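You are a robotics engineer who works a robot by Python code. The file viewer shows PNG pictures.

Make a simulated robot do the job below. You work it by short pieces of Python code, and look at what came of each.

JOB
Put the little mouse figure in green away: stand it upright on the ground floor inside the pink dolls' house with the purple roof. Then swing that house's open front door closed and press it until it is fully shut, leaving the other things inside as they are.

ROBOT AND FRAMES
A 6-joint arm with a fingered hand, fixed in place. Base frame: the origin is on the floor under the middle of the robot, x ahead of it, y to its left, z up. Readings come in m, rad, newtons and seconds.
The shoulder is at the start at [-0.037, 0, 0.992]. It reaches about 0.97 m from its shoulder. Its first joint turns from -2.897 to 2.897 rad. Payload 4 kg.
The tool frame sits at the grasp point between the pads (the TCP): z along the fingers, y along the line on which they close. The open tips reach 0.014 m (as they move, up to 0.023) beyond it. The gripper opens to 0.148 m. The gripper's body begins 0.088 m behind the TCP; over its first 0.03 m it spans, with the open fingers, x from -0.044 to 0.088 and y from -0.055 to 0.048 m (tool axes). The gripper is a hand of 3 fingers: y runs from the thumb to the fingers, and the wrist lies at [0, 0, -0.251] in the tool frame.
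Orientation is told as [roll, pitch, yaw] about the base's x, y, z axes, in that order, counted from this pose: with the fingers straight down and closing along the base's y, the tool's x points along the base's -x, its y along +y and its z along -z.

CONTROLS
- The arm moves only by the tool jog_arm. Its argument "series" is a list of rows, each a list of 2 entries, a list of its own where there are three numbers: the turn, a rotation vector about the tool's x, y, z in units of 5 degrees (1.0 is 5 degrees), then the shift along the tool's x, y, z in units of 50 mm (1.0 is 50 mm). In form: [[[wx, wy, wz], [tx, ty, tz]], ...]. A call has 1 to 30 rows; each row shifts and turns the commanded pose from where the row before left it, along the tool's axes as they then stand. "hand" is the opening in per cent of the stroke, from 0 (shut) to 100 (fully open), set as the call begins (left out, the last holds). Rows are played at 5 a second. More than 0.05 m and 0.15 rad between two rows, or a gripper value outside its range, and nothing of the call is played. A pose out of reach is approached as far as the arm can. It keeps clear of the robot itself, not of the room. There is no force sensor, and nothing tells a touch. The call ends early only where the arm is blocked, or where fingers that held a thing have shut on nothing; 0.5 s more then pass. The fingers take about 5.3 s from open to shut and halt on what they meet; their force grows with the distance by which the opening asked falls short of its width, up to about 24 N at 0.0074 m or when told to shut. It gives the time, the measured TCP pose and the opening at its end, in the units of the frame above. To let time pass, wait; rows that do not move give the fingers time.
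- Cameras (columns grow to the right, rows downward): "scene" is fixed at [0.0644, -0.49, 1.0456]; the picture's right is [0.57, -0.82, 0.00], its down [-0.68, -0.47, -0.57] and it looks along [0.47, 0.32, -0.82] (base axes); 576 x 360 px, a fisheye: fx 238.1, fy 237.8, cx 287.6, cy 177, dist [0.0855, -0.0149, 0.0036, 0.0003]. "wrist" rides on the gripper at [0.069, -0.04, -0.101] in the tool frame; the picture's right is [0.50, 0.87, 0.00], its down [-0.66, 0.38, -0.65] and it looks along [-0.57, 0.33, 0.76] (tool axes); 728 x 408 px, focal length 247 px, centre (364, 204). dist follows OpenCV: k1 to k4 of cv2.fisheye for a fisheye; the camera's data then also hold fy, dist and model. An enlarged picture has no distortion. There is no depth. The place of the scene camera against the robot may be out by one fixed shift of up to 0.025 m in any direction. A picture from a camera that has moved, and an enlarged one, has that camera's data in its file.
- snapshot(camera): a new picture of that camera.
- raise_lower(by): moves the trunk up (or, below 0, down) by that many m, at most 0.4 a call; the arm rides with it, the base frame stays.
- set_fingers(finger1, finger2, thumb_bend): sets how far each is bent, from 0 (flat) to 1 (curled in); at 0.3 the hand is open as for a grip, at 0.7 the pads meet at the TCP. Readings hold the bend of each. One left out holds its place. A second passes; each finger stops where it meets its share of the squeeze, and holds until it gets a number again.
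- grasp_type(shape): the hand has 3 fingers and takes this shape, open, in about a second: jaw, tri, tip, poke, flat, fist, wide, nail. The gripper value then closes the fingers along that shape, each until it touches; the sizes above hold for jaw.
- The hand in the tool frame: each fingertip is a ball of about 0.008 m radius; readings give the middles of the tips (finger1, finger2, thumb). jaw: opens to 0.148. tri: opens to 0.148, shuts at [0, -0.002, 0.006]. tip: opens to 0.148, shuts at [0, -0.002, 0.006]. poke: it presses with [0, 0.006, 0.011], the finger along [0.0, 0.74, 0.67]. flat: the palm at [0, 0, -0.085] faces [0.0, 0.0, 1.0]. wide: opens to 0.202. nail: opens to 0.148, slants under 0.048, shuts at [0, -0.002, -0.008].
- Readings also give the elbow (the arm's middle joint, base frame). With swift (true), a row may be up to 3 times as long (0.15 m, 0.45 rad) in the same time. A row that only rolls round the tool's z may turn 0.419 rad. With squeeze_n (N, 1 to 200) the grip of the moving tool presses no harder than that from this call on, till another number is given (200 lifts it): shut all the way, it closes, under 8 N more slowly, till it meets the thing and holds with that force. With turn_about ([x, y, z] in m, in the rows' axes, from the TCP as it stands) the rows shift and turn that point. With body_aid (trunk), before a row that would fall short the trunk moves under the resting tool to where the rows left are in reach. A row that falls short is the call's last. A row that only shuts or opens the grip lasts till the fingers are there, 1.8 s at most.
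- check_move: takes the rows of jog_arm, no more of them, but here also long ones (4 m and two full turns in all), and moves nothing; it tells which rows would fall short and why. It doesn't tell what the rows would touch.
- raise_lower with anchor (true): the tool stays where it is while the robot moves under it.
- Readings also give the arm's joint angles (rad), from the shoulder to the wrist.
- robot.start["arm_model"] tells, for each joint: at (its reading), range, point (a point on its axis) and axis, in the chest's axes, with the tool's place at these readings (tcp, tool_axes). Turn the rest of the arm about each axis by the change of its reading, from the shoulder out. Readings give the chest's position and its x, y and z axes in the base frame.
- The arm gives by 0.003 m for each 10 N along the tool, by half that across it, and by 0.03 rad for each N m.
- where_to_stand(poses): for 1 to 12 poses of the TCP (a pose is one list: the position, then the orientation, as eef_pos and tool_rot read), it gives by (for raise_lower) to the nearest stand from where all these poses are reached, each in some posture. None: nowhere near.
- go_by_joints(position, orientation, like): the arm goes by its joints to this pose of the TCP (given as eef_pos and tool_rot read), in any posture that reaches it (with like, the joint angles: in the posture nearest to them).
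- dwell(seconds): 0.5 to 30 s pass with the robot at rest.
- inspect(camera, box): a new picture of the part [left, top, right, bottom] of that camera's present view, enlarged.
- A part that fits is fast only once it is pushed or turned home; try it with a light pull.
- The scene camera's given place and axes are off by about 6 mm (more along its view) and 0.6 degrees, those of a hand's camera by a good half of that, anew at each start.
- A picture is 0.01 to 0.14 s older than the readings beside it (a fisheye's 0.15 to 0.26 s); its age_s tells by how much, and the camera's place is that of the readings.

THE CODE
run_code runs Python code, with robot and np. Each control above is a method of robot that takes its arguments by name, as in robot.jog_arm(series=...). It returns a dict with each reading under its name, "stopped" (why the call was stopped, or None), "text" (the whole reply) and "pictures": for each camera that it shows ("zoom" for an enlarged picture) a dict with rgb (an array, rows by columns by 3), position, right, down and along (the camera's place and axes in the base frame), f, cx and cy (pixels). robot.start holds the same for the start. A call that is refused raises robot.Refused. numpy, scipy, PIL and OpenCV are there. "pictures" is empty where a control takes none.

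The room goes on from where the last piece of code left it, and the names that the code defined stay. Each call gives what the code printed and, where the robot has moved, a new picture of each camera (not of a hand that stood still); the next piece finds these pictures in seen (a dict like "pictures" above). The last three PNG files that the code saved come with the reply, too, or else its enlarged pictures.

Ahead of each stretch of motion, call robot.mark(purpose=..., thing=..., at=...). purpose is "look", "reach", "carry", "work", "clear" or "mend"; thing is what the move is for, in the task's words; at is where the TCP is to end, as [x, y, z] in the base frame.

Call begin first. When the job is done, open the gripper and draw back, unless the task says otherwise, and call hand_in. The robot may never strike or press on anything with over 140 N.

Request:
begin()

```text
The code runs in /workdir/runs/start0.
time: 0.0
eef_pos: [0.2757, -0.5028, 0.7658]
tool_rot: [0.0, -0.001, 0.0]
grip_width: 0.148
shape: jaw
bend: [0.3, 0.3, 0.3]
fingertips: [[0.071, 0.0399, 0.0063], [-0.0711, 0.0406, 0.0068], [0.0002, -0.0816, 0.0059]]
joint angles: [1.03, 0.74, 0.0, 1.431, 0.223, 0.878, -2.737]
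elbow: [0.1522, -0.2395, 1.2099]
trunk travel left (down, up): [-0.141, 0.176]
chest position: [-0.0666, 0.0, 0.9977]
chest axes: [[0.9799, 0.0, -0.1993], [0.0, 1.0, 0.0], [0.1993, 0.0, 0.9799]]
at 0 s; pictures: scene, wrist
```

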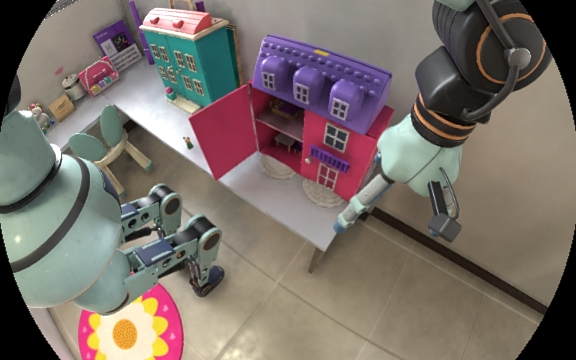

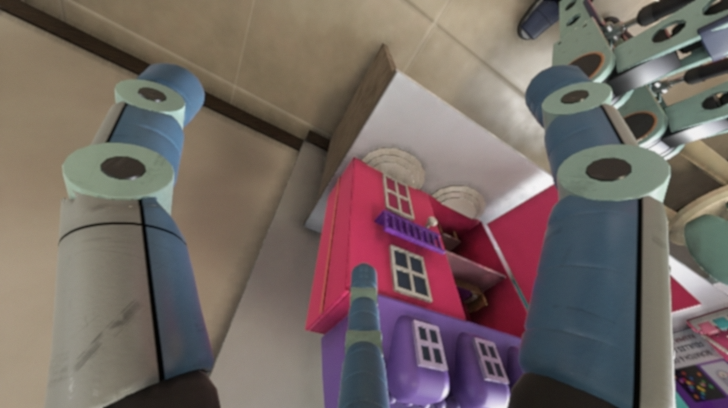

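```python
print(robot.start.keys())
print(robot.start['text'])
print(robot.start['arm_model'])
for k,p in robot.start['pictures'].items():
    print(k,{a:b for a,b in p.items() if a!='rgb'})
r=robot.inspect(camera='scene',box=[160,100,260,190])
r2=robot.inspect(camera='scene',box=[230,80,350,200])
r3=robot.inspect(camera='scene',box=[140,10,420,260])
print(r['text'])
for k,p in r['pictures'].items():
    print(k,{a:b for a,b in p.items() if a!='rgb'},p['rgb'].shape)
```

```text
dict_keys(['stopped', 'text', 'time', 'eef_pos', 'tool_rot', 'grip_width', 'shape', 'bend', 'fingertips', 'joint angles', 'elbow', 'trunk travel left (down, up)', 'chest position', 'chest axes', 'pictures', 'arm_model'])
time: 0.0
eef_pos: [0.2757, -0.5028, 0.7658]
tool_rot: [0.0, -0.001, 0.0]
grip_width: 0.148
shape: jaw
bend: [0.3, 0.3, 0.3]
fingertips: [[0.071, 0.0399, 0.0063], [-0.0711, 0.0406, 0.0068], [0.0002, -0.0816, 0.0059]]
joint angles: [1.03, 0.74, 0.0, 1.431, 0.223, 0.878, -2.737]
elbow: [0.1522, -0.2395, 1.2099]
trunk travel left (down, up): [-0.141, 0.176]
chest position: [-0.0666, 0.0, 0.9977]
chest axes: [[0.9799, 0.0, -0.1993], [0.0, 1.0, 0.0], [0.1993, 0.0, 0.9799]]
{'at': [1.03044, 0.74037, 0.0, 1.43065, 0.22375, 0.87877, -2.7365], 'range': [[-2.86234, 2.86234], [-1.46608, 2.05949], [0.0, 0.0], [0.03491, 2.56563], [-2.86234, 2.86234], [-2.00713, 2.00713], [-3.00197, 3.00197]], 'point': [[0.03, 0.0, -0.1675], [0.03, 0.0, 0.0], [0.069, -0.065, 0.0829], [0.1744, -0.2406, 0.2507], [0.2324, -0.3373, 0.2197], [0.3321, -0.5036, 0.0869], [0.3461, -0.5036, 0.0183]], 'axis': [[0.0, 0.0, -1.0], [0.8575, 0.5145, 0.0], [0.0, 0.0, 0.0], [0.8575, 0.5145, 0.0], [0.4245, -0.7076, -0.5648], [0.9006, 0.3942, 0.1831], [0.1992, -0.0001, -0.98]], 'slides': [False, False, False, False, False, False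, False], 'tcp': [0.3821, -0.5036, -0.1587], 'tool_axes': [[-0.98, -0.0001, -0.1992], [-0.0001, 1.0, -0.0001], [0.1992, -0.0001, -0.98]]}
scene {'position': array([ 0.0644, -0.49  ,  1.0456]), 'right': array([ 0.5693, -0.8221,  0.    ]), 'down': array([-0.6773, -0.4691, -0.5667]), 'along': array([ 0.4659,  0.3226, -0.8239]), 'f': 238.1, 'cx': 287.6, 'cy': 177.0, 'fy': 237.8, 'dist': array([ 0.0855, -0.0149,  0.0036,  0.0003]), 'model': 'fisheye', 'age_s': 0.248}
wrist {'position': array([ 0.207 , -0.5441,  0.8671]), 'right': array([-0.4999,  0.8661, -0.0009]), 'down': array([0.6549, 0.3785, 0.6542]), 'along': array([ 0.5669,  0.3264, -0.7564]), 'f': 247.2, 'cx': 364.0, 'cy': 204.0, 'age_s': 0.025}
5.05 times; it has an f, cx and cy of its own
zoom {'position': array([ 0.0644, -0.49  ,  1.0456]), 'right': array([ 0.5693, -0.8221,  0.    ]), 'down': array([-0.6773, -0.4691, -0.5667]), 'along': array([ 0.4659,  0.3226, -0.8239]), 'f': 1201.3, 'cx': 715.5, 'cy': 468.4, 'age_s': 0.248} (576, 576, 3)
at 0 s; pictures: 002_zoom.png, 003_zoom.png, 004_zoom.png
```

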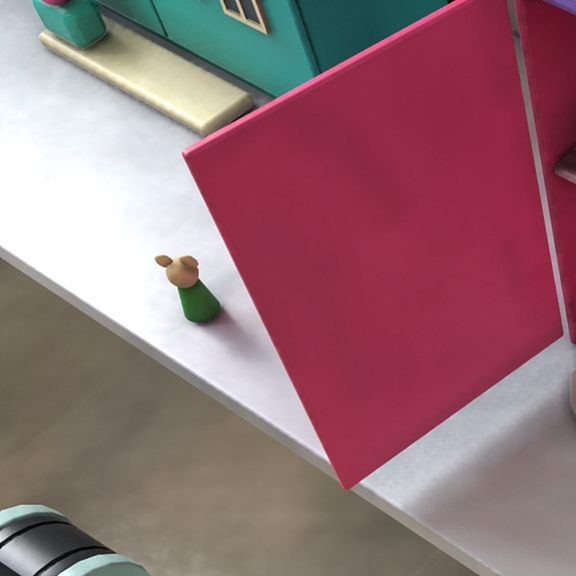

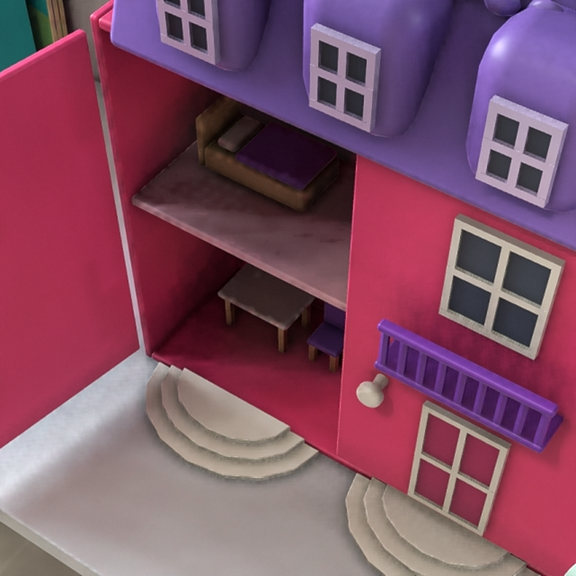

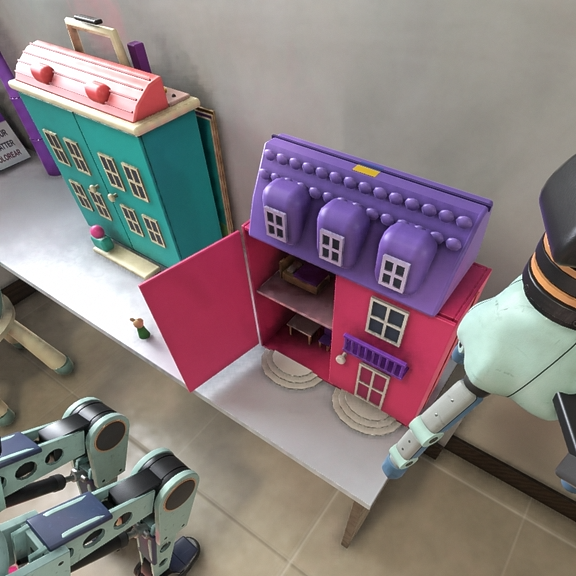

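```python
import cv2, pickle
from PIL import Image
from scipy.spatial.transform import Rotation as Rot
Z={}
Z['s1']=r['pictures']['zoom'];Z['s2']=r2['pictures']['zoom'];Z['s3']=r3['pictures']['zoom']
def zoom(name,cam,box):
    r=robot.inspect(camera=cam,box=box)
    Z[name]=r['pictures']['zoom']
    p=Z[name]
    print(name,p['rgb'].shape,p['f'],p['cx'],p['cy'])
    return p
def ray(p,u,v):
    if isinstance(p,str): p=Z[p]
    if p.get('model')=='fisheye':
        K=np.array([[p['f'],0,p['cx']],[0,p['fy'],p['cy']],[0,0,1]])
        x,y=cv2.fisheye.undistortPoints(np.array([[[u,v]]],float),K,np.array(p['dist']))[0,0]
    else:
        x=(u-p['cx'])/p['f'];y=(v-p['cy'])/p['f']
    d=x*np.array(p['right'])+y*np.array(p['down'])+np.array(p['along'])
    return np.array(p['position']),d/np.linalg.norm(d)
def tri(*obs):
    A=np.zeros((3,3));b=np.zeros(3);rs=[]
    for o in obs:
        c,d=ray(*o);M=np.eye(3)-np.outer(d,d);A+=M;b+=M@c;rs.append((c,M))
    X=np.linalg.solve(A,b)
    return X.round(4),[round(float(np.linalg.norm(M@(X-c))),4) for c,M in rs]
def onz(p,u,v,z):
    c,d=ray(p,u,v);return (c+d*(z-c[2])/d[2]).round(4)
def proj(p,X):
    if isinstance(p,str): p=Z[p]
    X=np.atleast_2d(X)-p['position']
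    x=X@p['right'];y=X@p['down'];z=X@p['along']
    if p.get('model')=='fisheye':
        K=np.array([[p['f'],0,p['cx']],[0,p['fy'],p['cy']],[0,0,1]])
        return cv2.fisheye.distortPoints(np.stack([x/z,y/z],1)[None],K,np.array(p['dist']))[0]
    return np.stack([x/z*p['f']+p['cx'],y/z*p['f']+p['cy']],1)
zoom('w1','wrist',[290,40,560,260])
zoom('w2','wrist',[360,150,530,330])
zoom('w3','wrist',[480,120,728,380])
for k in ['s1','s2','s3']: print(k,{a:b for a,b in Z[k].items() if a!='rgb'})
```

```text
w1 (408, 728, 3) 458.5 250.9 304.1
w2 (408, 728, 3) 560.3 180.4 122.4
w3 (408, 728, 3) 387.9 156.8 131.8
s1 {'position': array([ 0.0644, -0.49  ,  1.0456]), 'right': array([ 0.5693, -0.8221,  0.    ]), 'down': array([-0.6773, -0.4691, -0.5667]), 'along': array([ 0.4659,  0.3226, -0.8239]), 'f': 1201.3, 'cx': 715.5, 'cy': 468.4, 'age_s': 0.248}
s2 {'position': array([ 0.0644, -0.49  ,  1.0456]), 'right': array([ 0.5693, -0.8221,  0.    ]), 'down': array([-0.6773, -0.4691, -0.5667]), 'along': array([ 0.4659,  0.3226, -0.8239]), 'f': 1076.4, 'cx': 276.0, 'cy': 468.2, 'age_s': 0.248}
s3 {'position': array([ 0.0644, -0.49  ,  1.0456]), 'right': array([ 0.5693, -0.8221,  0.    ]), 'down': array([-0.6773, -0.4691, -0.5667]), 'along': array([ 0.4659,  0.3226, -0.8239]), 'f': 380.9, 'cx': 307.3, 'cy': 385.5, 'age_s': 0.248}
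at 0 s; pictures: 005_zoom.png, 006_zoom.png, 007_zoom.png
```

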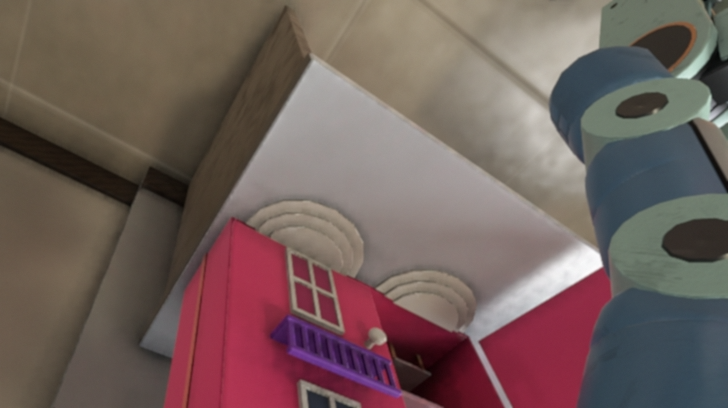

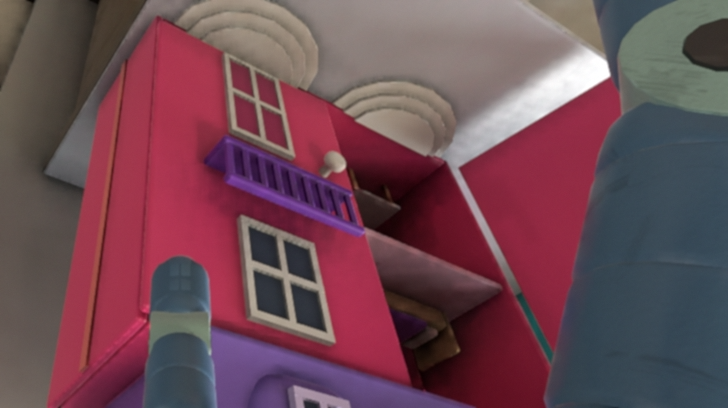

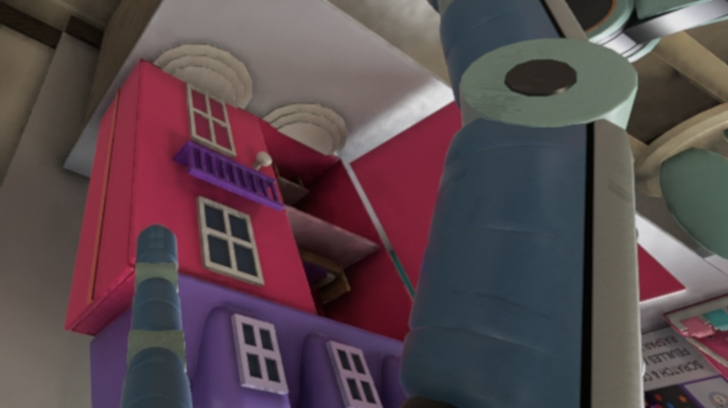

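```python
print('table corner',tri(('s3',371,508),('w1',312,54)))
print('knob',tri(('s2',370,393),('w2',335,161)))
print('upper floor FL',tri(('s2',133,202),('w2',501,287)))
print('win TL',tri(('s2',457,215),('w2',335,343)))
print('win TR',tri(('s2',565,259),('w2',247,319)))
print('win BL',tri(('s2',439,311),('w2',314,243)))
print('win BR',tri(('s2',535,358),('w2',241,215)))
print('gf FL',tri(('s2',152,356),('w2',446,161)))
print('rdoor BL',tri(('s2',337,457),('w2',328,101)))
print('rdoor TL',tri(('s2',357,154),('w2',411,385)))
print('leg bottom',tri(('s3',343,545),('w1',287,6)))
zoom('s4','scene',[168,122,208,162])
zoom('s5','scene',[255,115,315,175])
zoom('s6','scene',[60,40,260,240])
```

```text
table corner (array([ 0.252 , -0.4693,  0.5019]), [0.003, 0.003])
knob (array([ 0.3754, -0.3335,  0.6134]), [0.0006, 0.0006])
upper floor FL (array([ 0.4012, -0.1599,  0.6341]), [0.0008, 0.0008])
win TL (array([ 0.3856, -0.3586,  0.7376]), [0.0002, 0.0002])
win TR (array([ 0.387 , -0.4069,  0.7386]), [0.0001, 0.0001])
win BL (array([ 0.3843, -0.359 ,  0.6816]), [0.0001, 0.0001])
win BR (array([ 0.3811, -0.4086,  0.685 ]), [0.0002, 0.0002])
gf FL (array([ 0.3928, -0.1652,  0.5133]), [0.0006, 0.0006])
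rdoor BL (array([ 0.3815, -0.3138,  0.5333]), [0.0006, 0.0006])
rdoor TL (array([ 0.3906, -0.3069,  0.7426]), [0.0007, 0.0007])
leg bottom (array([ 0.2733, -0.4472,  0.1024]), [0.001, 0.001])
s4 (576, 576, 3) 2148.8 1242.8 627.5
s5 (576, 576, 3) 2148.8 312.1 583.4
s6 (576, 576, 3) 435.4 626.9 398.7
at 0 s; pictures: 008_zoom.png, 009_zoom.png, 010_zoom.png
```

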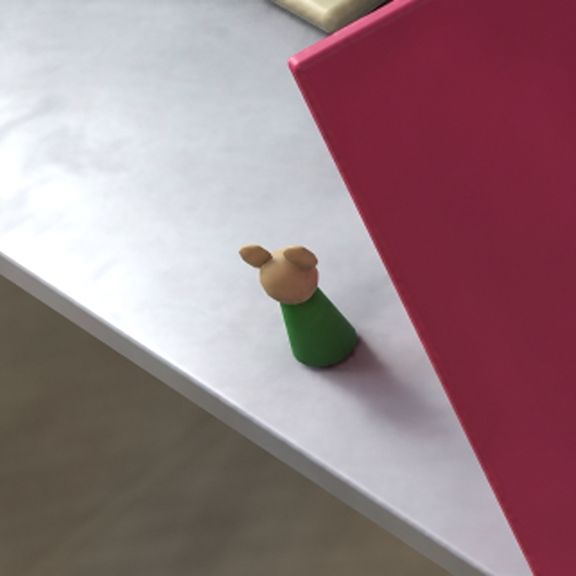

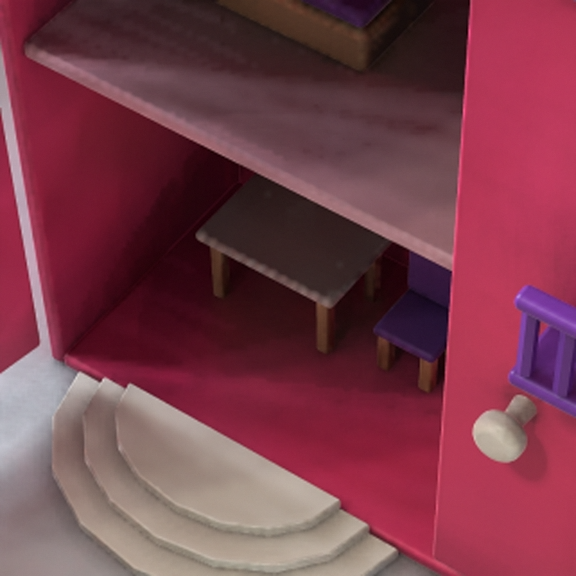

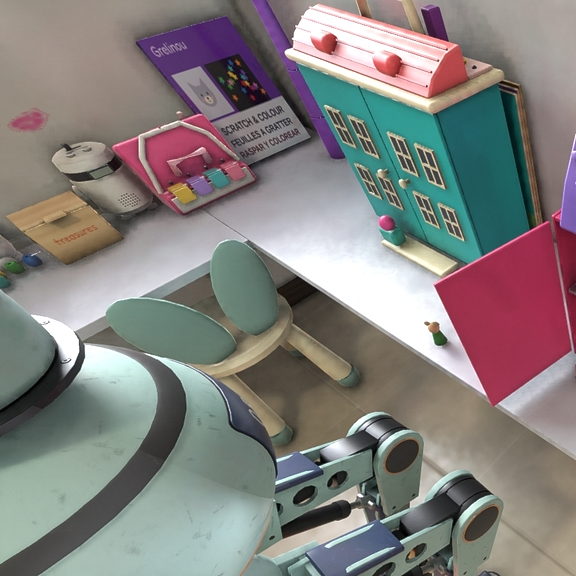

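```python
zoom('s7','scene',[325,185,385,245])
zoom('s8','scene',[180,220,360,355])
zoom('w4','wrist',[330,0,590,140])
```

```text
s7 (576, 576, 3) 2071.3 -328.1 -63.5
s8 (576, 576, 3) 618.1 349.5 -57.9
w4 (408, 728, 3) 692.2 95.2 571.2
at 0 s; pictures: 011_zoom.png, 012_zoom.png, 013_zoom.png
```

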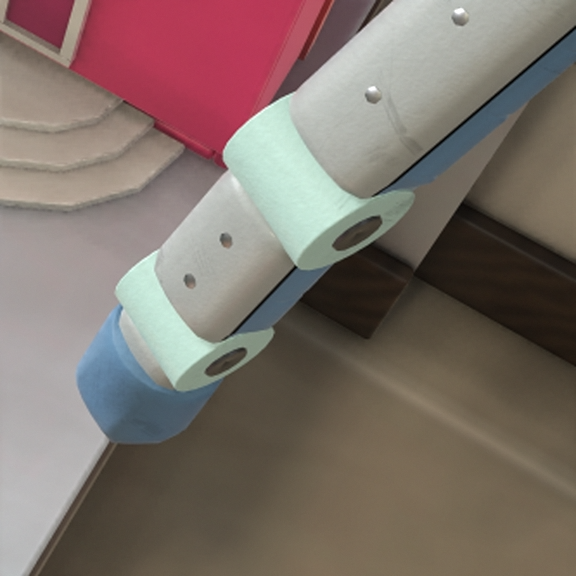

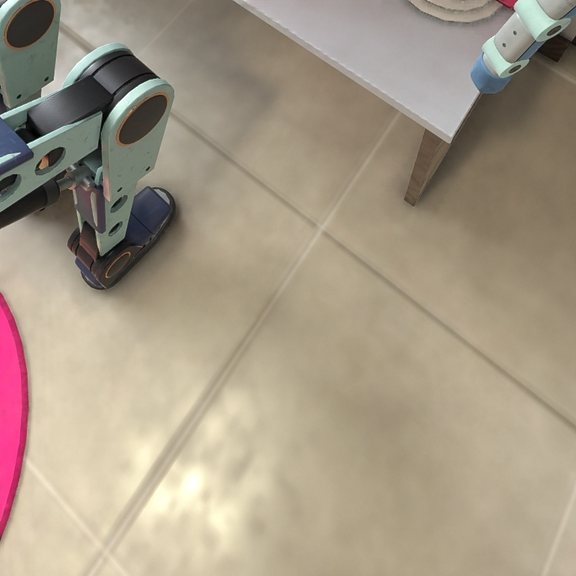

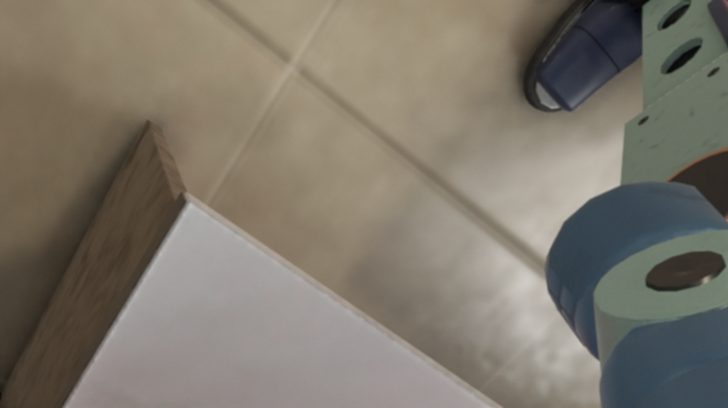

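```python
zoom('s9','scene',[325,100,485,260])
p=Z['s4']
im=Image.fromarray(p['rgb'][225:385,220:380]).resize((960,960),Image.BICUBIC);im.save('mouse.png')
Image.fromarray(Z['s9']['rgb']).save('hand.png')
zoom('s10','scene',[15,85,75,145])
Image.fromarray(Z['s10']['rgb']).save('far.png')
```

```text
s9 (576, 576, 3) 643.0 -101.6 276.7
s10 (576, 576, 3) 752.8 1432.1 594.3
at 0 s; pictures: mouse.png, hand.png, far.png
```

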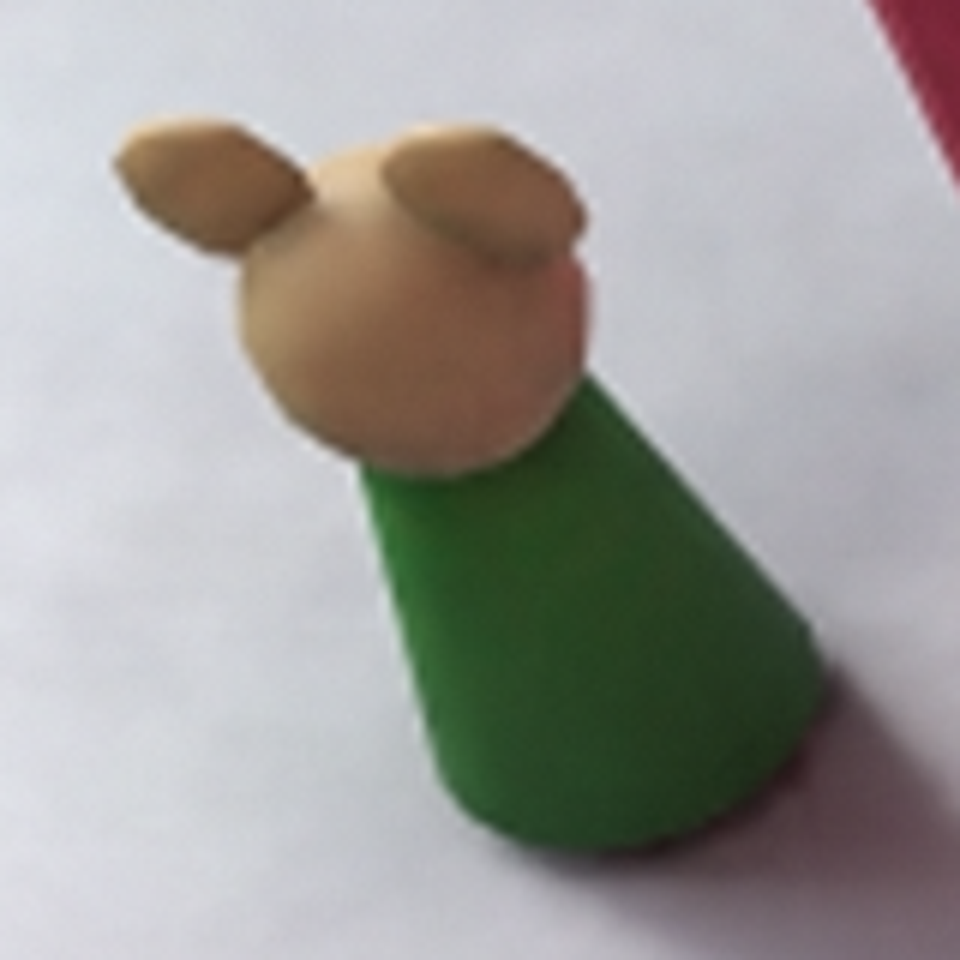

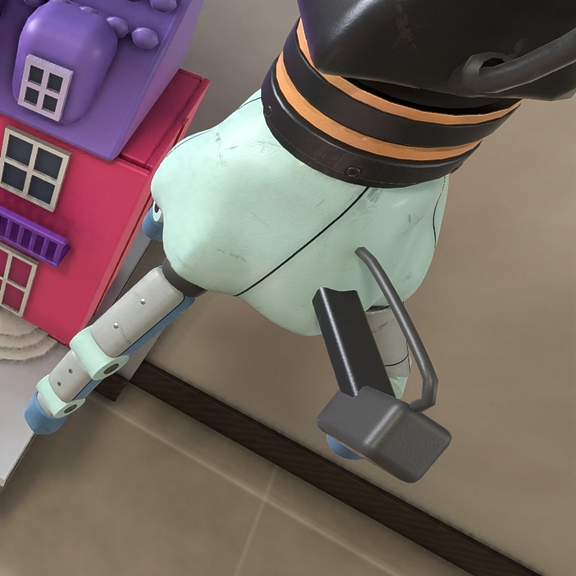

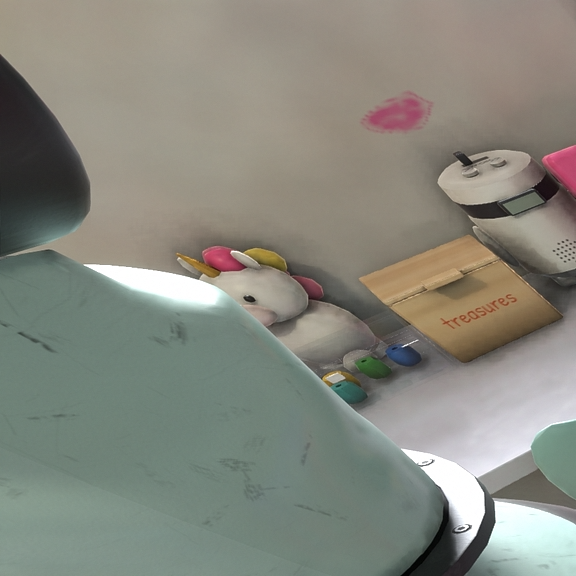

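```python
from scipy.optimize import least_squares
R0=np.diag([-1.,1,-1])
def rpy2R(rpy): return Rot.from_euler('xyz',rpy).as_matrix()@R0
def R2rpy(R): return Rot.from_matrix(R@R0.T).as_euler('xyz')
st=robot.start
P0=np.array(st['eef_pos']);Rt=rpy2R(st['tool_rot'])
tips=P0+np.array(st['fingertips'])@Rt.T
print(tips, proj('s7',tips[0]),proj('s9',tips), proj(st['pictures']['wrist'],tips))
def corr(name,x):
    p=dict(Z[name]) if isinstance(name,str) else dict(name)
    scene=np.allclose(p['position'],[0.0644,-0.49,1.0456],atol=1e-3)
    C=np.stack([p['right'],p['down'],p['along']],1)
    q=x[:6] if scene else x[6:12]
    p['position']=p['position']+(q[:3] if scene else C@q[:3])
    C=C@Rot.from_rotvec(q[3:6]).as_matrix()
    p['right'],p['down'],p['along']=C.T
    return p
PTS={
'tablecorner':[('s8',451,139),('w4',187,196)],
'knob':[('s2',370,393),('w2',335,161)],
'upFL':[('s2',133,202),('w2',501,287)],
'winTL':[('s2',457,215),('w2',335,343)],
'winTR':[('s2',565,259),('w2',247,319)],
'winBL':[('s2',439,311),('w2',314,243)],
'winBR':[('s2',535,358),('w2',241,215)],
'gfFL':[('s2',152,356),('w2',446,161)],
'rdBL':[('s2',337,457),('w2',328,101)],
'tile':[('s8',322,229),('w4',294,66)],
'leg':[('s8',414,206),('w4',149,121)],
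'skirt':[('s7',369,338),('w1',150,166)],
'f1':[('s7',135,385)],
'th':[('s9',345,442)],
}
CON={'tile':(None,None,0,0.002),'leg':(None,None,0,0.002),'skirt':(None,None,0,0.002),'f1':(*tips[0],0.0015),'th':(*tips[2],0.002)}
def BA(PTS,CON,verbose=True):
    names=list(PTS)
    X0=[np.array(CON[n][:3],float) if len(PTS[n])==1 else tri(*PTS[n])[0] for n in names]
    def res(v):
        x=v[:12];X=v[12:].reshape(-1,3)
        out=list(x/np.array([.015]*3+[.01]*3+[.003]*3+[.006]*3))
        cc={}
        for n,Xi in zip(names,X):
            for (im,u,w) in PTS[n]:
                if im not in cc: cc[im]=corr(im,x)
                s=max(1.5,cc[im]['f']*0.0015)
                out+=list((proj(cc[im],Xi)[0]-[u,w])/s)
            if n in CON:
                for k in range(3):
                    if CON[n][k] is not None: out.append((Xi[k]-CON[n][k])/CON[n][3])
        return np.array(out)
    s=least_squares(res,np.r_[np.zeros(12),np.ravel(X0)],loss='soft_l1',x_scale=0.01)
    x=s.x[:12];X=dict(zip(names,s.x[12:].reshape(-1,3)))
    cov=np.linalg.inv(s.jac.T@s.jac);sd=np.sqrt(np.diag(cov))
    if verbose:
        print('cost',s.cost,'x',x.round(4),'sd',sd[:12].round(4))
        for i,n in enumerate(names):
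            print(n,X[n].round(4),sd[12+3*i:15+3*i].round(4),[(im,*(proj(corr(im,x),X[n])[0]-[u,w]).round(1).tolist()) for im,u,w in PTS[n]])
    return x,X
xc,XX=BA(PTS,CON)
```

```text
[[ 0.20470634 -0.4629      0.759429  ]
 [ 0.34680676 -0.4622      0.7590711 ]
 [ 0.2755059  -0.5844      0.7598998 ]] [[ 56.8838651  300.31902896]] [[ 17.91171982 389.64145494]
 [133.87377442 205.0962711 ]
 [317.7298696  410.7051181 ]] [[529.89793256 108.48569436]
 [365.50322398 272.33313072]
 [204.12097174 110.18566988]]
cost 5.73802691761047 x [ 0.0014  0.0132  0.0144 -0.0034 -0.01    0.0034  0.0009  0.004   0.0057
 -0.0041 -0.0013 -0.0023] sd [0.0045 0.0029 0.0069 0.0071 0.0072 0.0063 0.0026 0.003  0.0063 0.0065
 0.0057 0.0057]
tablecorner [ 0.27   -0.4498  0.4425] [0.0047 0.0032 0.0107] [('s8', 0.3, 1.5), ('w4', 0.2, 0.6)]
knob [ 0.4072 -0.2984  0.576 ] [0.0065 0.0048 0.0087] [('s2', -0.1, 0.1), ('w2', -0.1, 0.2)]
upFL [ 0.4311 -0.1094  0.6058] [0.0075 0.009  0.0088] [('s2', 0.2, -0.4), ('w2', 0.2, -0.5)]
winTL [ 0.4157 -0.3291  0.7193] [0.0067 0.0042 0.0068] [('s2', -0.3, 0.4), ('w2', -0.3, 0.4)]
winTR [ 0.4196 -0.3819  0.7183] [0.0068 0.0032 0.0069] [('s2', 0.4, -0.4), ('w2', 0.4, -0.5)]
winBL [ 0.4164 -0.3279  0.6542] [0.0067 0.0042 0.0077] [('s2', -0.2, 0.3), ('w2', -0.2, 0.3)]
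winBR [ 0.4158 -0.3823  0.6548] [0.0067 0.0033 0.0078] [('s2', 0.1, -0.2), ('w2', 0.1, -0.2)]
gfFL [ 0.4251 -0.1101  0.4657] [0.0075 0.009  0.0109] [('s2', -0.0, 0.0), ('w2', -0.0, 0.0)]
rdBL [ 0.4157 -0.2744  0.4826] [0.0068 0.0054 0.0102] [('s2', -0.1, 0.2), ('w2', -0.1, 0.3)]
tile [ 1.784e-01 -3.309e-01  1.000e-04] [0.0062 0.0056 0.002 ] [('s8', -0.8, 0.2), ('w4', -0.4, 0.1)]
leg [ 0.2912 -0.4323  0.    ] [0.0059 0.0054 0.002 ] [('s8', -0.3, -0.4), ('w4', -0.2, -0.2)]
skirt [ 0.6517 -0.5193 -0.    ] [0.0071 0.0063 0.002 ] [('s7', 0.6, -0.5), ('w1', 0.5, -0.4)]
f1 [ 0.2045 -0.4627  0.7593] [0.0014 0.0014 0.0015] [('s7', 0.2, -0.1)]
th [ 0.2746 -0.5874  0.7599] [0.0019 0.0029 0.0019] [('s9', -0.2, -0.4)]
at 0 s; pictures: none, as the robot has not moved
```

```python
zoom('wf1','wrist',[490,50,690,220])
zoom('wth','wrist',[45,50,245,220])
zoom('wf2','wrist',[320,250,410,360])
for n,i in (('wf1',0),('wth',2),('wf2',1)):
    im=Z[n]['rgb'].copy()
    for x,col in ((np.zeros(12),(255,0,0)),(np.r_[np.zeros(8),0.009,0,0,0],(0,255,0))):
        p=corr(n,x)
        d=tips[i]-p['position'];d/=np.linalg.norm(d);a=np.cross(d,[0,0,1]);a/=np.linalg.norm(a);b=np.cross(d,a)
        t=np.linspace(0,2*np.pi,40)[:,None]
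        cv2.polylines(im,[proj(p,tips[i]+0.008*(np.cos(t)*a+np.sin(t)*b)).astype(np.int32)],True,col,1)
    Image.fromarray(im).save(n+'.png')
```

```text
wf1 (408, 728, 3) 593.3 -145.6 369.6
wth (408, 728, 3) 593.3 873.6 369.6
wf2 (408, 728, 3) 916.9 360.3 -170.6
at 0 s; pictures: wf1.png, wth.png, wf2.png
```

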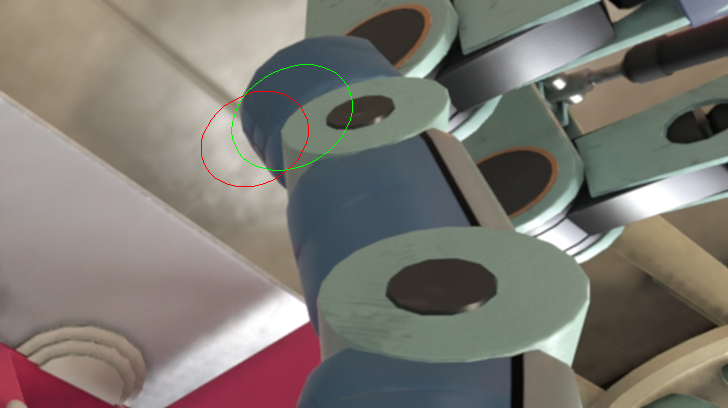

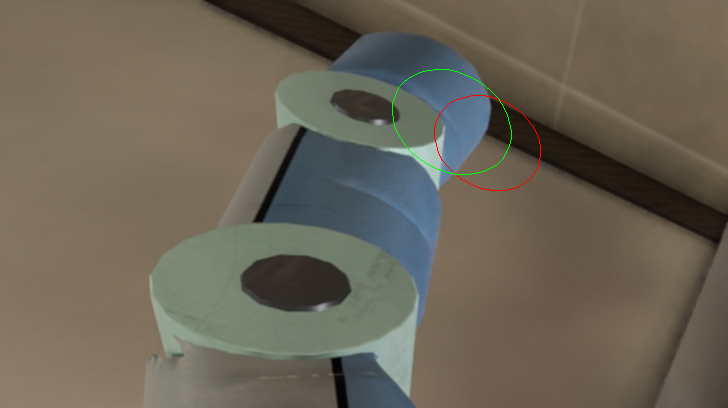

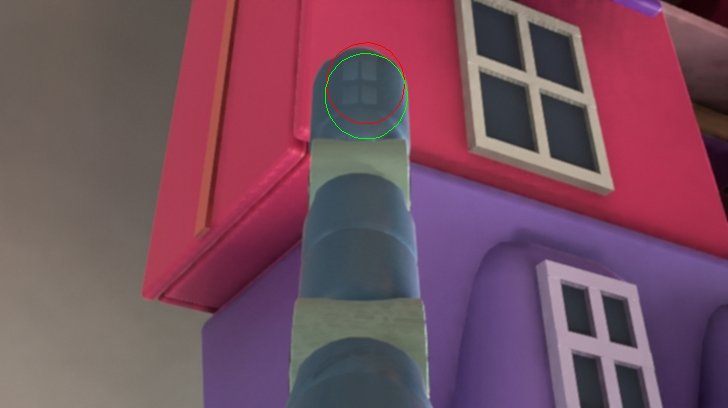

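```python
PTS['f1']=[('s7',135,385),('wf1',315,105)]
PTS['th']=[('s9',345,442),('wth',415,100)]
PTS['f2']=[('wf2',361,95)];CON['f2']=(*tips[1],0.002)
def BA(PTS,CON,verbose=True,x0=None):
    names=list(PTS)
    X0=[np.array(CON[n][:3],float) if (n in CON and CON[n][0] is not None) else (tri(*PTS[n])[0] if len(PTS[n])>1 else onz(*PTS[n][0],CON[n][2])) for n in names]
    def res(v):
        x=v[:12];X=v[12:].reshape(-1,3)
        out=list(x/np.array([.015]*3+[.01]*3+[.003,.003,.007]+[.006]*3))
        cc={}
        for n,Xi in zip(names,X):
            for (im,u,w) in PTS[n]:
                if im not in cc: cc[im]=corr(im,x)
                s=max(1.2,cc[im]['f']*0.0015)
                out+=list((proj(cc[im],Xi)[0]-[u,w])/s)
            if n in CON:
                for k in range(3):
                    if CON[n][k] is not None: out.append((Xi[k]-CON[n][k])/CON[n][3])
        return np.array(out)
    s=least_squares(res,np.r_[np.zeros(12) if x0 is None else x0,np.ravel(X0)],loss='soft_l1',x_scale=0.01)
    x=s.x[:12];X=dict(zip(names,s.x[12:].reshape(-1,3)))
    cov=np.linalg.inv(s.jac.T@s.jac);sd=np.sqrt(np.diag(cov))
    if verbose:
        print('cost',s.cost,'x',x.round(4),'sd',sd[:12].round(4))
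        for i,n in enumerate(names):
            print(n,X[n].round(4),sd[12+3*i:15+3*i].round(4),[(im,*(proj(corr(im,x),X[n])[0]-[u,w]).round(1).tolist()) for im,u,w in PTS[n]])
    return x,X
np.set_printoptions(suppress=True,linewidth=160)
xc,XX=BA(PTS,CON)
zt=0.45
C=lambda n:corr(n,xc)
print('mouse base',onz(C('s4'),325,341,zt))
for z in (0.485,0.49,0.495,0.5): print('head',z,onz(C('s4'),289,276,z))
for z in (0.50,0.505,0.51): print('ears',z,onz(C('s4'),255,256,z),onz(C('s4'),301,258,z))
print('table edge',onz(C('s4'),0,250,zt),onz(C('s4'),490,575,zt),onz(C('s8'),451,139,zt))
for z in (0.47,0.48): print('door bottom',onz(C('s1'),346,489,z),onz(C('s1'),563,336,z))
for z in (0.73,0.74): print('door top',onz(C('s1'),184,153,z),onz(C('s2'),83,30,z),onz(C('s2'),357,154,z))
for z in (0.46,0.467):print('legs',onz(C('s5'),220,297,z),onz(C('s5'),325,352,z),onz(C('s5'),373,299,z),onz(C('s5'),385,370,z),onz(C('s5'),427,391,z),'floor front',onz(C('s5'),67,358,z),onz(C('s5'),434,560,z))
print('teal step',onz(C('s1'),205,137,zt),onz(C('s1'),42,46,zt),onz(C('s1'),255,108,zt))
```

```text
cost 11.798502914728388 x [ 0.0062  0.0127  0.0067 -0.0052 -0.0145 -0.0017  0.0009 -0.0001  0.015  -0.0047 -0.0017 -0.001 ] sd [0.0036 0.0026 0.0045 0.0066 0.0064 0.0057 0.0014 0.0013 0.0018 0.0065 0.0058 0.0051]
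tablecorner [ 0.272  -0.4493  0.4389] [0.0026 0.0026 0.0071] [('s8', 0.2, 1.5), ('w4', 0.2, 0.5)]
knob [ 0.4109 -0.2961  0.5657] [0.0041 0.0044 0.0053] [('s2', -0.2, 0.5), ('w2', -0.1, 0.4)]
upFL [ 0.4355 -0.1051  0.5944] [0.0048 0.0078 0.0055] [('s2', 0.6, -1.2), ('w2', 0.4, -1.0)]
winTL [ 0.4199 -0.3266  0.7092] [0.0042 0.0039 0.0032] [('s2', -1.1, 1.2), ('w2', -0.6, 0.8)]
winTR [ 0.4244 -0.3795  0.708 ] [0.0043 0.003  0.0032] [('s2', -0.5, 0.5), ('w2', -0.3, 0.3)]
winBL [ 0.4204 -0.3256  0.644 ] [0.0042 0.0039 0.0042] [('s2', -0.6, 1.0), ('w2', -0.4, 0.7)]
winBR [ 0.4201 -0.3801  0.6445] [0.0043 0.0031 0.0043] [('s2', -0.6, 0.8), ('w2', -0.3, 0.6)]
gfFL [ 0.4293 -0.1058  0.4533] [0.005  0.0079 0.0078] [('s2', 0.3, -0.7), ('w2', 0.2, -0.6)]
rdBL [ 0.4194 -0.272   0.4718] [0.0046 0.005  0.0072] [('s2', -0.1, 0.3), ('w2', -0.1, 0.2)]
tile [ 0.1814 -0.3312  0.    ] [0.0052 0.0049 0.002 ] [('s8', -0.5, -1.2), ('w4', -0.4, -0.6)]
leg [ 0.2931 -0.4315 -0.    ] [0.0052 0.0048 0.002 ] [('s8', -0.3, -1.1), ('w4', -0.2, -0.5)]
skirt [ 0.65   -0.5165 -0.0001] [0.0066 0.0057 0.002 ] [('s7', 1.7, 0.1), ('w1', 1.1, 0.0)]
f1 [ 0.2051 -0.4626  0.7599] [0.0013 0.0013 0.0014] [('s7', -0.2, -2.5), ('wf1', -0.1, -0.4)]
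th [ 0.2749 -0.5852  0.7603] [0.0015 0.0017 0.0018] [('s9', 4.2, -0.4), ('wth', 0.4, -0.2)]
f2 [ 0.3465 -0.4627  0.7582] [0.0018 0.0014 0.0017] [('wf2', 0.0, 0.1)]
mouse base [0.311  0.1223 0.45  ]
head 0.485 [0.3108 0.1225 0.485 ]
head 0.49 [0.3086 0.1172 0.49  ]
head 0.495 [0.3065 0.1119 0.495 ]
head 0.5 [0.3044 0.1066 0.5   ]
ears 0.5 [0.304  0.1242 0.5   ] [0.3127 0.1099 0.5   ]
ears 0.505 [0.3019 0.1187 0.505 ] [0.3105 0.1046 0.505 ]
ears 0.51 [0.2998 0.1133 0.51  ] [0.3083 0.0993 0.51  ]
table edge [0.2706 0.2632 0.45  ] [ 0.2705 -0.0087  0.45  ] [ 0.2695 -0.4489  0.45  ]
door bottom [ 0.2558 -0.0753  0.47  ] [ 0.4182 -0.1053  0.47  ]
door bottom [ 0.2527 -0.0822  0.48  ] [ 0.4122 -0.1117  0.48  ]
door top [ 0.2508 -0.0867  0.73  ] [ 0.4097 -0.1146  0.73  ] [ 0.4086 -0.2789  0.73  ]
door top [ 0.2452 -0.0988  0.74  ] [ 0.3992 -0.1258  0.74  ] [ 0.3981 -0.2851  0.74  ]
legs [ 0.4804 -0.1384  0.46  ] [ 0.4808 -0.1852  0.46  ] [ 0.5116 -0.1851  0.46  ] [ 0.4862 -0.2076  0.46  ] [ 0.4866 -0.2253  0.46  ] floor front [ 0.4257 -0.1105  0.46  ] [ 0.4271 -0.2676  0.46  ]
legs [ 0.4756 -0.1424  0.467 ] [ 0.476  -0.1886  0.467 ] [ 0.5064 -0.1885  0.467 ] [ 0.4812 -0.2108  0.467 ] [ 0.4817 -0.2283  0.467 ] floor front [ 0.4215 -0.1149  0.467 ] [ 0.4229 -0.27    0.467 ]
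teal step [0.4283 0.2535 0.45  ] [0.4276 0.447  0.45  ] [0.4727 0.2474 0.45  ]
at 0 s; pictures: none, as the robot has not moved
```

```python
def ony(p,u,v,y):
    c,d=ray(p,u,v);return (c+d*(y-c[1])/d[1]).round(4)
def onx(p,u,v,x):
    c,d=ray(p,u,v);return (c+d*(x-c[0])/d[0]).round(4)
S0=corr(st['pictures']['scene'],xc)
for uv in [(20,85),(45,135),(62,155),(90,165),(112,185),(122,215),(120,245),(130,275),(125,300)]:
    print(uv,ony(S0,*uv,0),ony(S0,*uv,-0.05))
for y in (-0.1,-0.13): print('R knee',ony(S0,210,240,y),ony(S0,221,232,y),'L knee',ony(S0,167,200,-y),'hip',ony(S0,100,280,y),'foot',ony(S0,207,283,y))
print('foot',onz(S0,207,285,0.02))
AM=st['arm_model']
def ori(theta,psi,roll=0):
    # theta tilt from straight down, psi heading; camera underneath
    return Rot.from_euler('z',psi,degrees=True).as_matrix()@Rot.from_euler('y',-theta,degrees=True).as_matrix()@Rot.from_euler('z',-30,degrees=True).as_matrix()@R0@Rot.from_euler('z',roll,degrees=True).as_matrix()
print(ori(0,30).round(2),ori(55,0).round(2))
def rows_from(p,R,poses):
    rows=[]
    for q,Q in poses:
        rows.append([(Rot.from_matrix(R.T@Q).as_rotvec()/np.radians(5)).tolist(),(R.T@(np.array(q)-p)/0.05).tolist()])
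        p,R=np.array(q),Q
    return rows
def fk(q,rd):
    Rr=np.eye(3);t=np.zeros(3);pts=[]
    for i in range(7):
        a=np.array(AM['axis'][i]);c=np.array(AM['point'][i]);pts.append(Rr@c+t)
        Ri=Rot.from_rotvec(a*(q[i]-AM['at'][i])).as_matrix()
        t=t+Rr@(c-Ri@c);Rr=Rr@Ri
    Cc=np.array(rd['chest axes']).T;cp=np.array(rd['chest position'])
    return Cc@(Rr@np.array(AM['tcp'])+t)+cp,Cc@Rr@np.array(AM['tool_axes']).T,np.array(pts)@Cc.T+cp
def ik(p,R,rd,q0=None):
    q0=np.array(rd['joint angles'] if q0 is None else q0,float)
    def f(q):
        a,b,_=fk(q,rd);return np.r_[a-p,0.3*Rot.from_matrix(b@R.T).as_rotvec(),q[2]]
    s=least_squares(f,q0);return s.x,s.cost
W=[((0.27,-0.25,0.77),ori(10,30)),((0.27,-0.07,0.77),ori(20,30)),((0.27,0.07,0.72),ori(32,30)),((0.26,0.095,0.6),ori(48,30)),((0.269,0.10,0.517),ori(55,30)),((0.305,0.12,0.488),ori(55,30)),
((0.29,0.1,0.54),ori(55,28)),((0.22,0.0,0.55),ori(55,20)),((0.21,-0.08,0.55),ori(55,15)),((0.27,-0.18,0.54),ori(55,5)),((0.445,-0.19,0.50),ori(55,0))]
q=None
for p,R in W:
    q,c=ik(np.array(p),R,st,q);print(p,q.round(2),round(c,6),fk(q,st)[2][[3,5]].round(3).tolist())
print(robot.check_move(series=rows_from(P0,Rt,W))['text'])
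```

```text
(20, 85) [0.0317 0.     0.9502] [ 0.0358 -0.05    0.9609]
(45, 135) [0.011  0.     0.8535] [ 0.0173 -0.05    0.8743]
(62, 155) [0.0086 0.     0.7998] [ 0.0151 -0.05    0.8262]
(90, 165) [0.035  0.     0.7385] [ 0.0387 -0.05    0.7714]
(112, 185) [0.0386 0.     0.6574] [ 0.042  -0.05    0.6988]
(122, 215) [0.0001 0.     0.5631] [ 0.0074 -0.05    0.6143]
(120, 245) [-0.071   0.      0.4864] [-0.0561 -0.05    0.5456]
(130, 275) [-0.1426 -0.      0.3497] [-0.1202 -0.05    0.4233]
(125, 300) [-0.24    0.      0.2716] [-0.2074 -0.05    0.3533]
R knee [ 0.125  -0.1     0.2821] [ 0.1741 -0.1     0.2582] L knee [0.1265 0.1    0.3537] hip [-0.1402 -0.1     0.575 ] foot [-0.0106 -0.1     0.0286]
R knee [ 0.1207 -0.13    0.3433] [ 0.1659 -0.13    0.3214] L knee [0.1294 0.13   0.3174] hip [-0.1234 -0.13    0.6129] foot [-0.0042 -0.13    0.1099]
foot [-0.0178 -0.1027  0.02  ]
[[-1. -0.  0.]
 [ 0.  1.  0.]
 [ 0.  0. -1.]] [[-0.5   0.29  0.82]
 [ 0.5   0.87  0.  ]
 [-0.71  0.41 -0.57]]
(0.27, -0.25, 0.77) [ 0.81  0.31  0.    2.24  0.69  0.51 -2.98] 0.0 [[0.134, -0.11, 1.308], [0.232, -0.272, 1.017]]
(0.27, -0.07, 0.77) [ 0.46  0.13  0.    2.62  1.58  0.38 -3.55] 0.0 [[0.112, -0.039, 1.335], [0.196, -0.113, 1.005]]
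(0.27, 0.07, 0.72) [-0.02  0.41 -0.    2.8   2.78  0.8  -4.37] 0.0 [[0.209, 0.003, 1.276], [0.155, 0.004, 0.933]]
(0.26, 0.095, 0.6) [-0.01  1.19  0.    2.62  2.77  1.63 -4.58] 0.0 [[0.338, 0.004, 1.02], [0.099, 0.002, 0.768]]
(0.269, 0.1, 0.517) [ 0.01  1.48 -0.    2.33  2.7   1.74 -4.6 ] 0.0 [[0.331, -0.005, 0.913], [0.091, -0.003, 0.661]]
(0.305, 0.12, 0.488) [-0.07  1.48  0.    2.2   2.79  1.63 -4.5 ] 0.0 [[0.33, 0.028, 0.914], [0.127, 0.017, 0.632]]
(0.29, 0.1, 0.54) [-0.02  1.39 -0.    2.38  2.76  1.72 -4.53] 0.0 [[0.336, 0.007, 0.947], [0.109, 0.004, 0.684]]
(0.22, 0.0, 0.55) [ 0.52  1.53 -0.    2.46  2.38  1.76 -4.87] 0.0 [[0.277, -0.187, 0.905], [0.027, -0.07, 0.694]]
(0.21, -0.08, 0.55) [ 0.89  1.47  0.    2.41  2.17  1.54 -4.9 ] 0.0 [[0.194, -0.293, 0.943], [0.012, -0.133, 0.694]]
(0.27, -0.18, 0.54) [ 0.89  1.35 -0.    2.25  2.28  1.44 -4.58] 0.0 [[0.204, -0.289, 0.989], [0.065, -0.198, 0.684]]
(0.445, -0.19, 0.5) [ 0.51  1.31  0.    1.89  2.64  1.21 -4.22] 0.0 [[0.293, -0.181, 0.987], [0.24, -0.19, 0.644]]
would fall short: row 2, 3, 4, 5, 6, 7, 8, 9, 10, 11 (row 2: joint 6 at its end (1 is at the shoulder); short by 0.146 m and 0.14 rad; another posture of the arm reaches the last pose; with body_aid the robot looks for a place from which the rows are in reach)
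fingertips at the last pose, as now bent (base frame): [[0.426, -0.12, 0.463], [0.497, -0.191, 0.564], [0.426, -0.262, 0.463]]
at 0 s; pictures: scene, wrist
```

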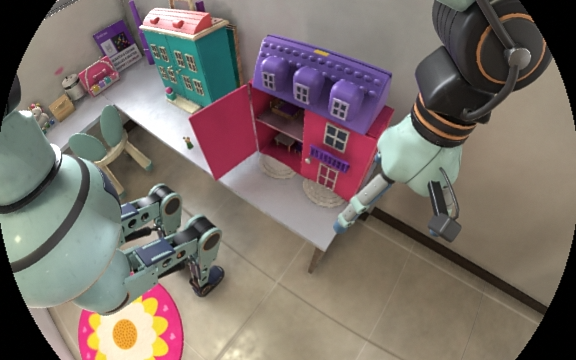

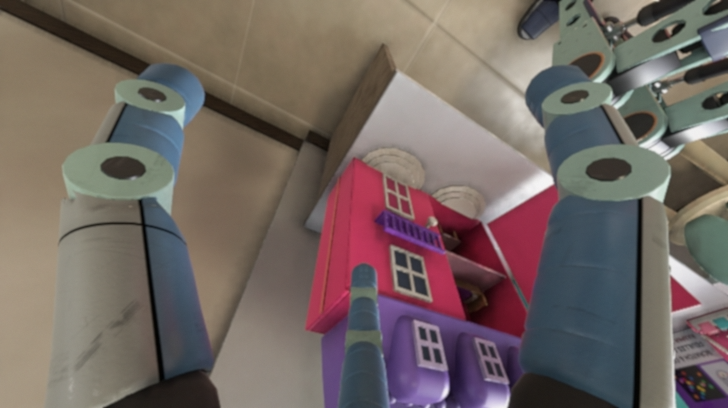

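```python
zoom('s11','scene',[400,0,570,170])
p=corr('s11',xc);im=Z['s11']['rgb'].copy()
a,b,pts=fk(st['joint angles'],st);print(a,pts)
def circ(im,p,c,r,col):
    d=c-p['position'];d/=np.linalg.norm(d);a=np.cross(d,[0.1,0.1,1]);a/=np.linalg.norm(a);b=np.cross(d,a)
    t=np.linspace(0,2*np.pi,60)[:,None]
    cv2.polylines(im,[np.round(proj(p,c+r*(np.cos(t)*a+np.sin(t)*b))*16).astype(np.int32)],True,col,1,cv2.LINE_AA,4)
circ(im,p,pts[5],0.06,(255,0,0));circ(im,p,P0+Rt@[0,0,-0.16],0.035,(0,255,0));circ(im,p,P0+Rt@[0,0,-0.11],0.045,(0,255,0));circ(im,p,P0+Rt@[0.069,-0.04,-0.101],0.004,(0,255,255));circ(im,p,P0+Rt@[0.069,-0.04,-0.101],0.025,(0,255,255))
Image.fromarray(im).save('arm.png')
H=np.array([0.312,0.125,0.483])
for th,ps in [(55,30),(50,30),(45,30),(60,30),(55,0),(70,30),(70,0)]:
    R=ori(th,ps);o=[]
    for back,up in [(0.006,0),(0.02,0.05),(0.04,0.05),(0.07,0.05)]:
        pp=H-back*R[:,2]+[0,0,up]
        o.append(robot.where_to_stand(poses=[[*pp,*R2rpy(R)]])['text'])
    print(th,ps,o)
```

```text
s11 (576, 576, 3) 272.5 -8.6 584.3
[ 0.27633054 -0.50360694  0.76611023] [[-0.07058575  0.          0.82758775]
 [-0.037203    0.          0.991721  ]
 [ 0.0175532  -0.06495653  1.06520694]
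 [ 0.15433667 -0.2404569   1.20869316]
 [ 0.20503502 -0.33713191  1.16675052]
 [ 0.27633779 -0.50339035  1.01673858]
 [ 0.27636928 -0.50345082  0.94672726]]
55 30 ['by: 0.0', 'by: 0.0', 'by: 0.0', 'by: 0.1']
50 30 ['by: 0.0', 'by: 0.0', 'by: 0.0', 'by: 0.0']
45 30 ['by: 0.0', 'by: 0.0', 'by: 0.0', 'by: 0.1']
60 30 ['by: 0.0', 'by: 0.0', 'by: 0.0', 'by: 0.1']
55 0 ['by: 0.0', 'by: 0.0', 'by: 0.0', 'by: 0.0']
70 30 ['by: 0.0', 'by: 0.0', 'by: 0.0', 'by: 0.1']
70 0 ['by: 0.0', 'by: 0.0', 'by: 0.0', 'by: 0.1']
at 0 s; pictures: scene, wrist, arm.png
```

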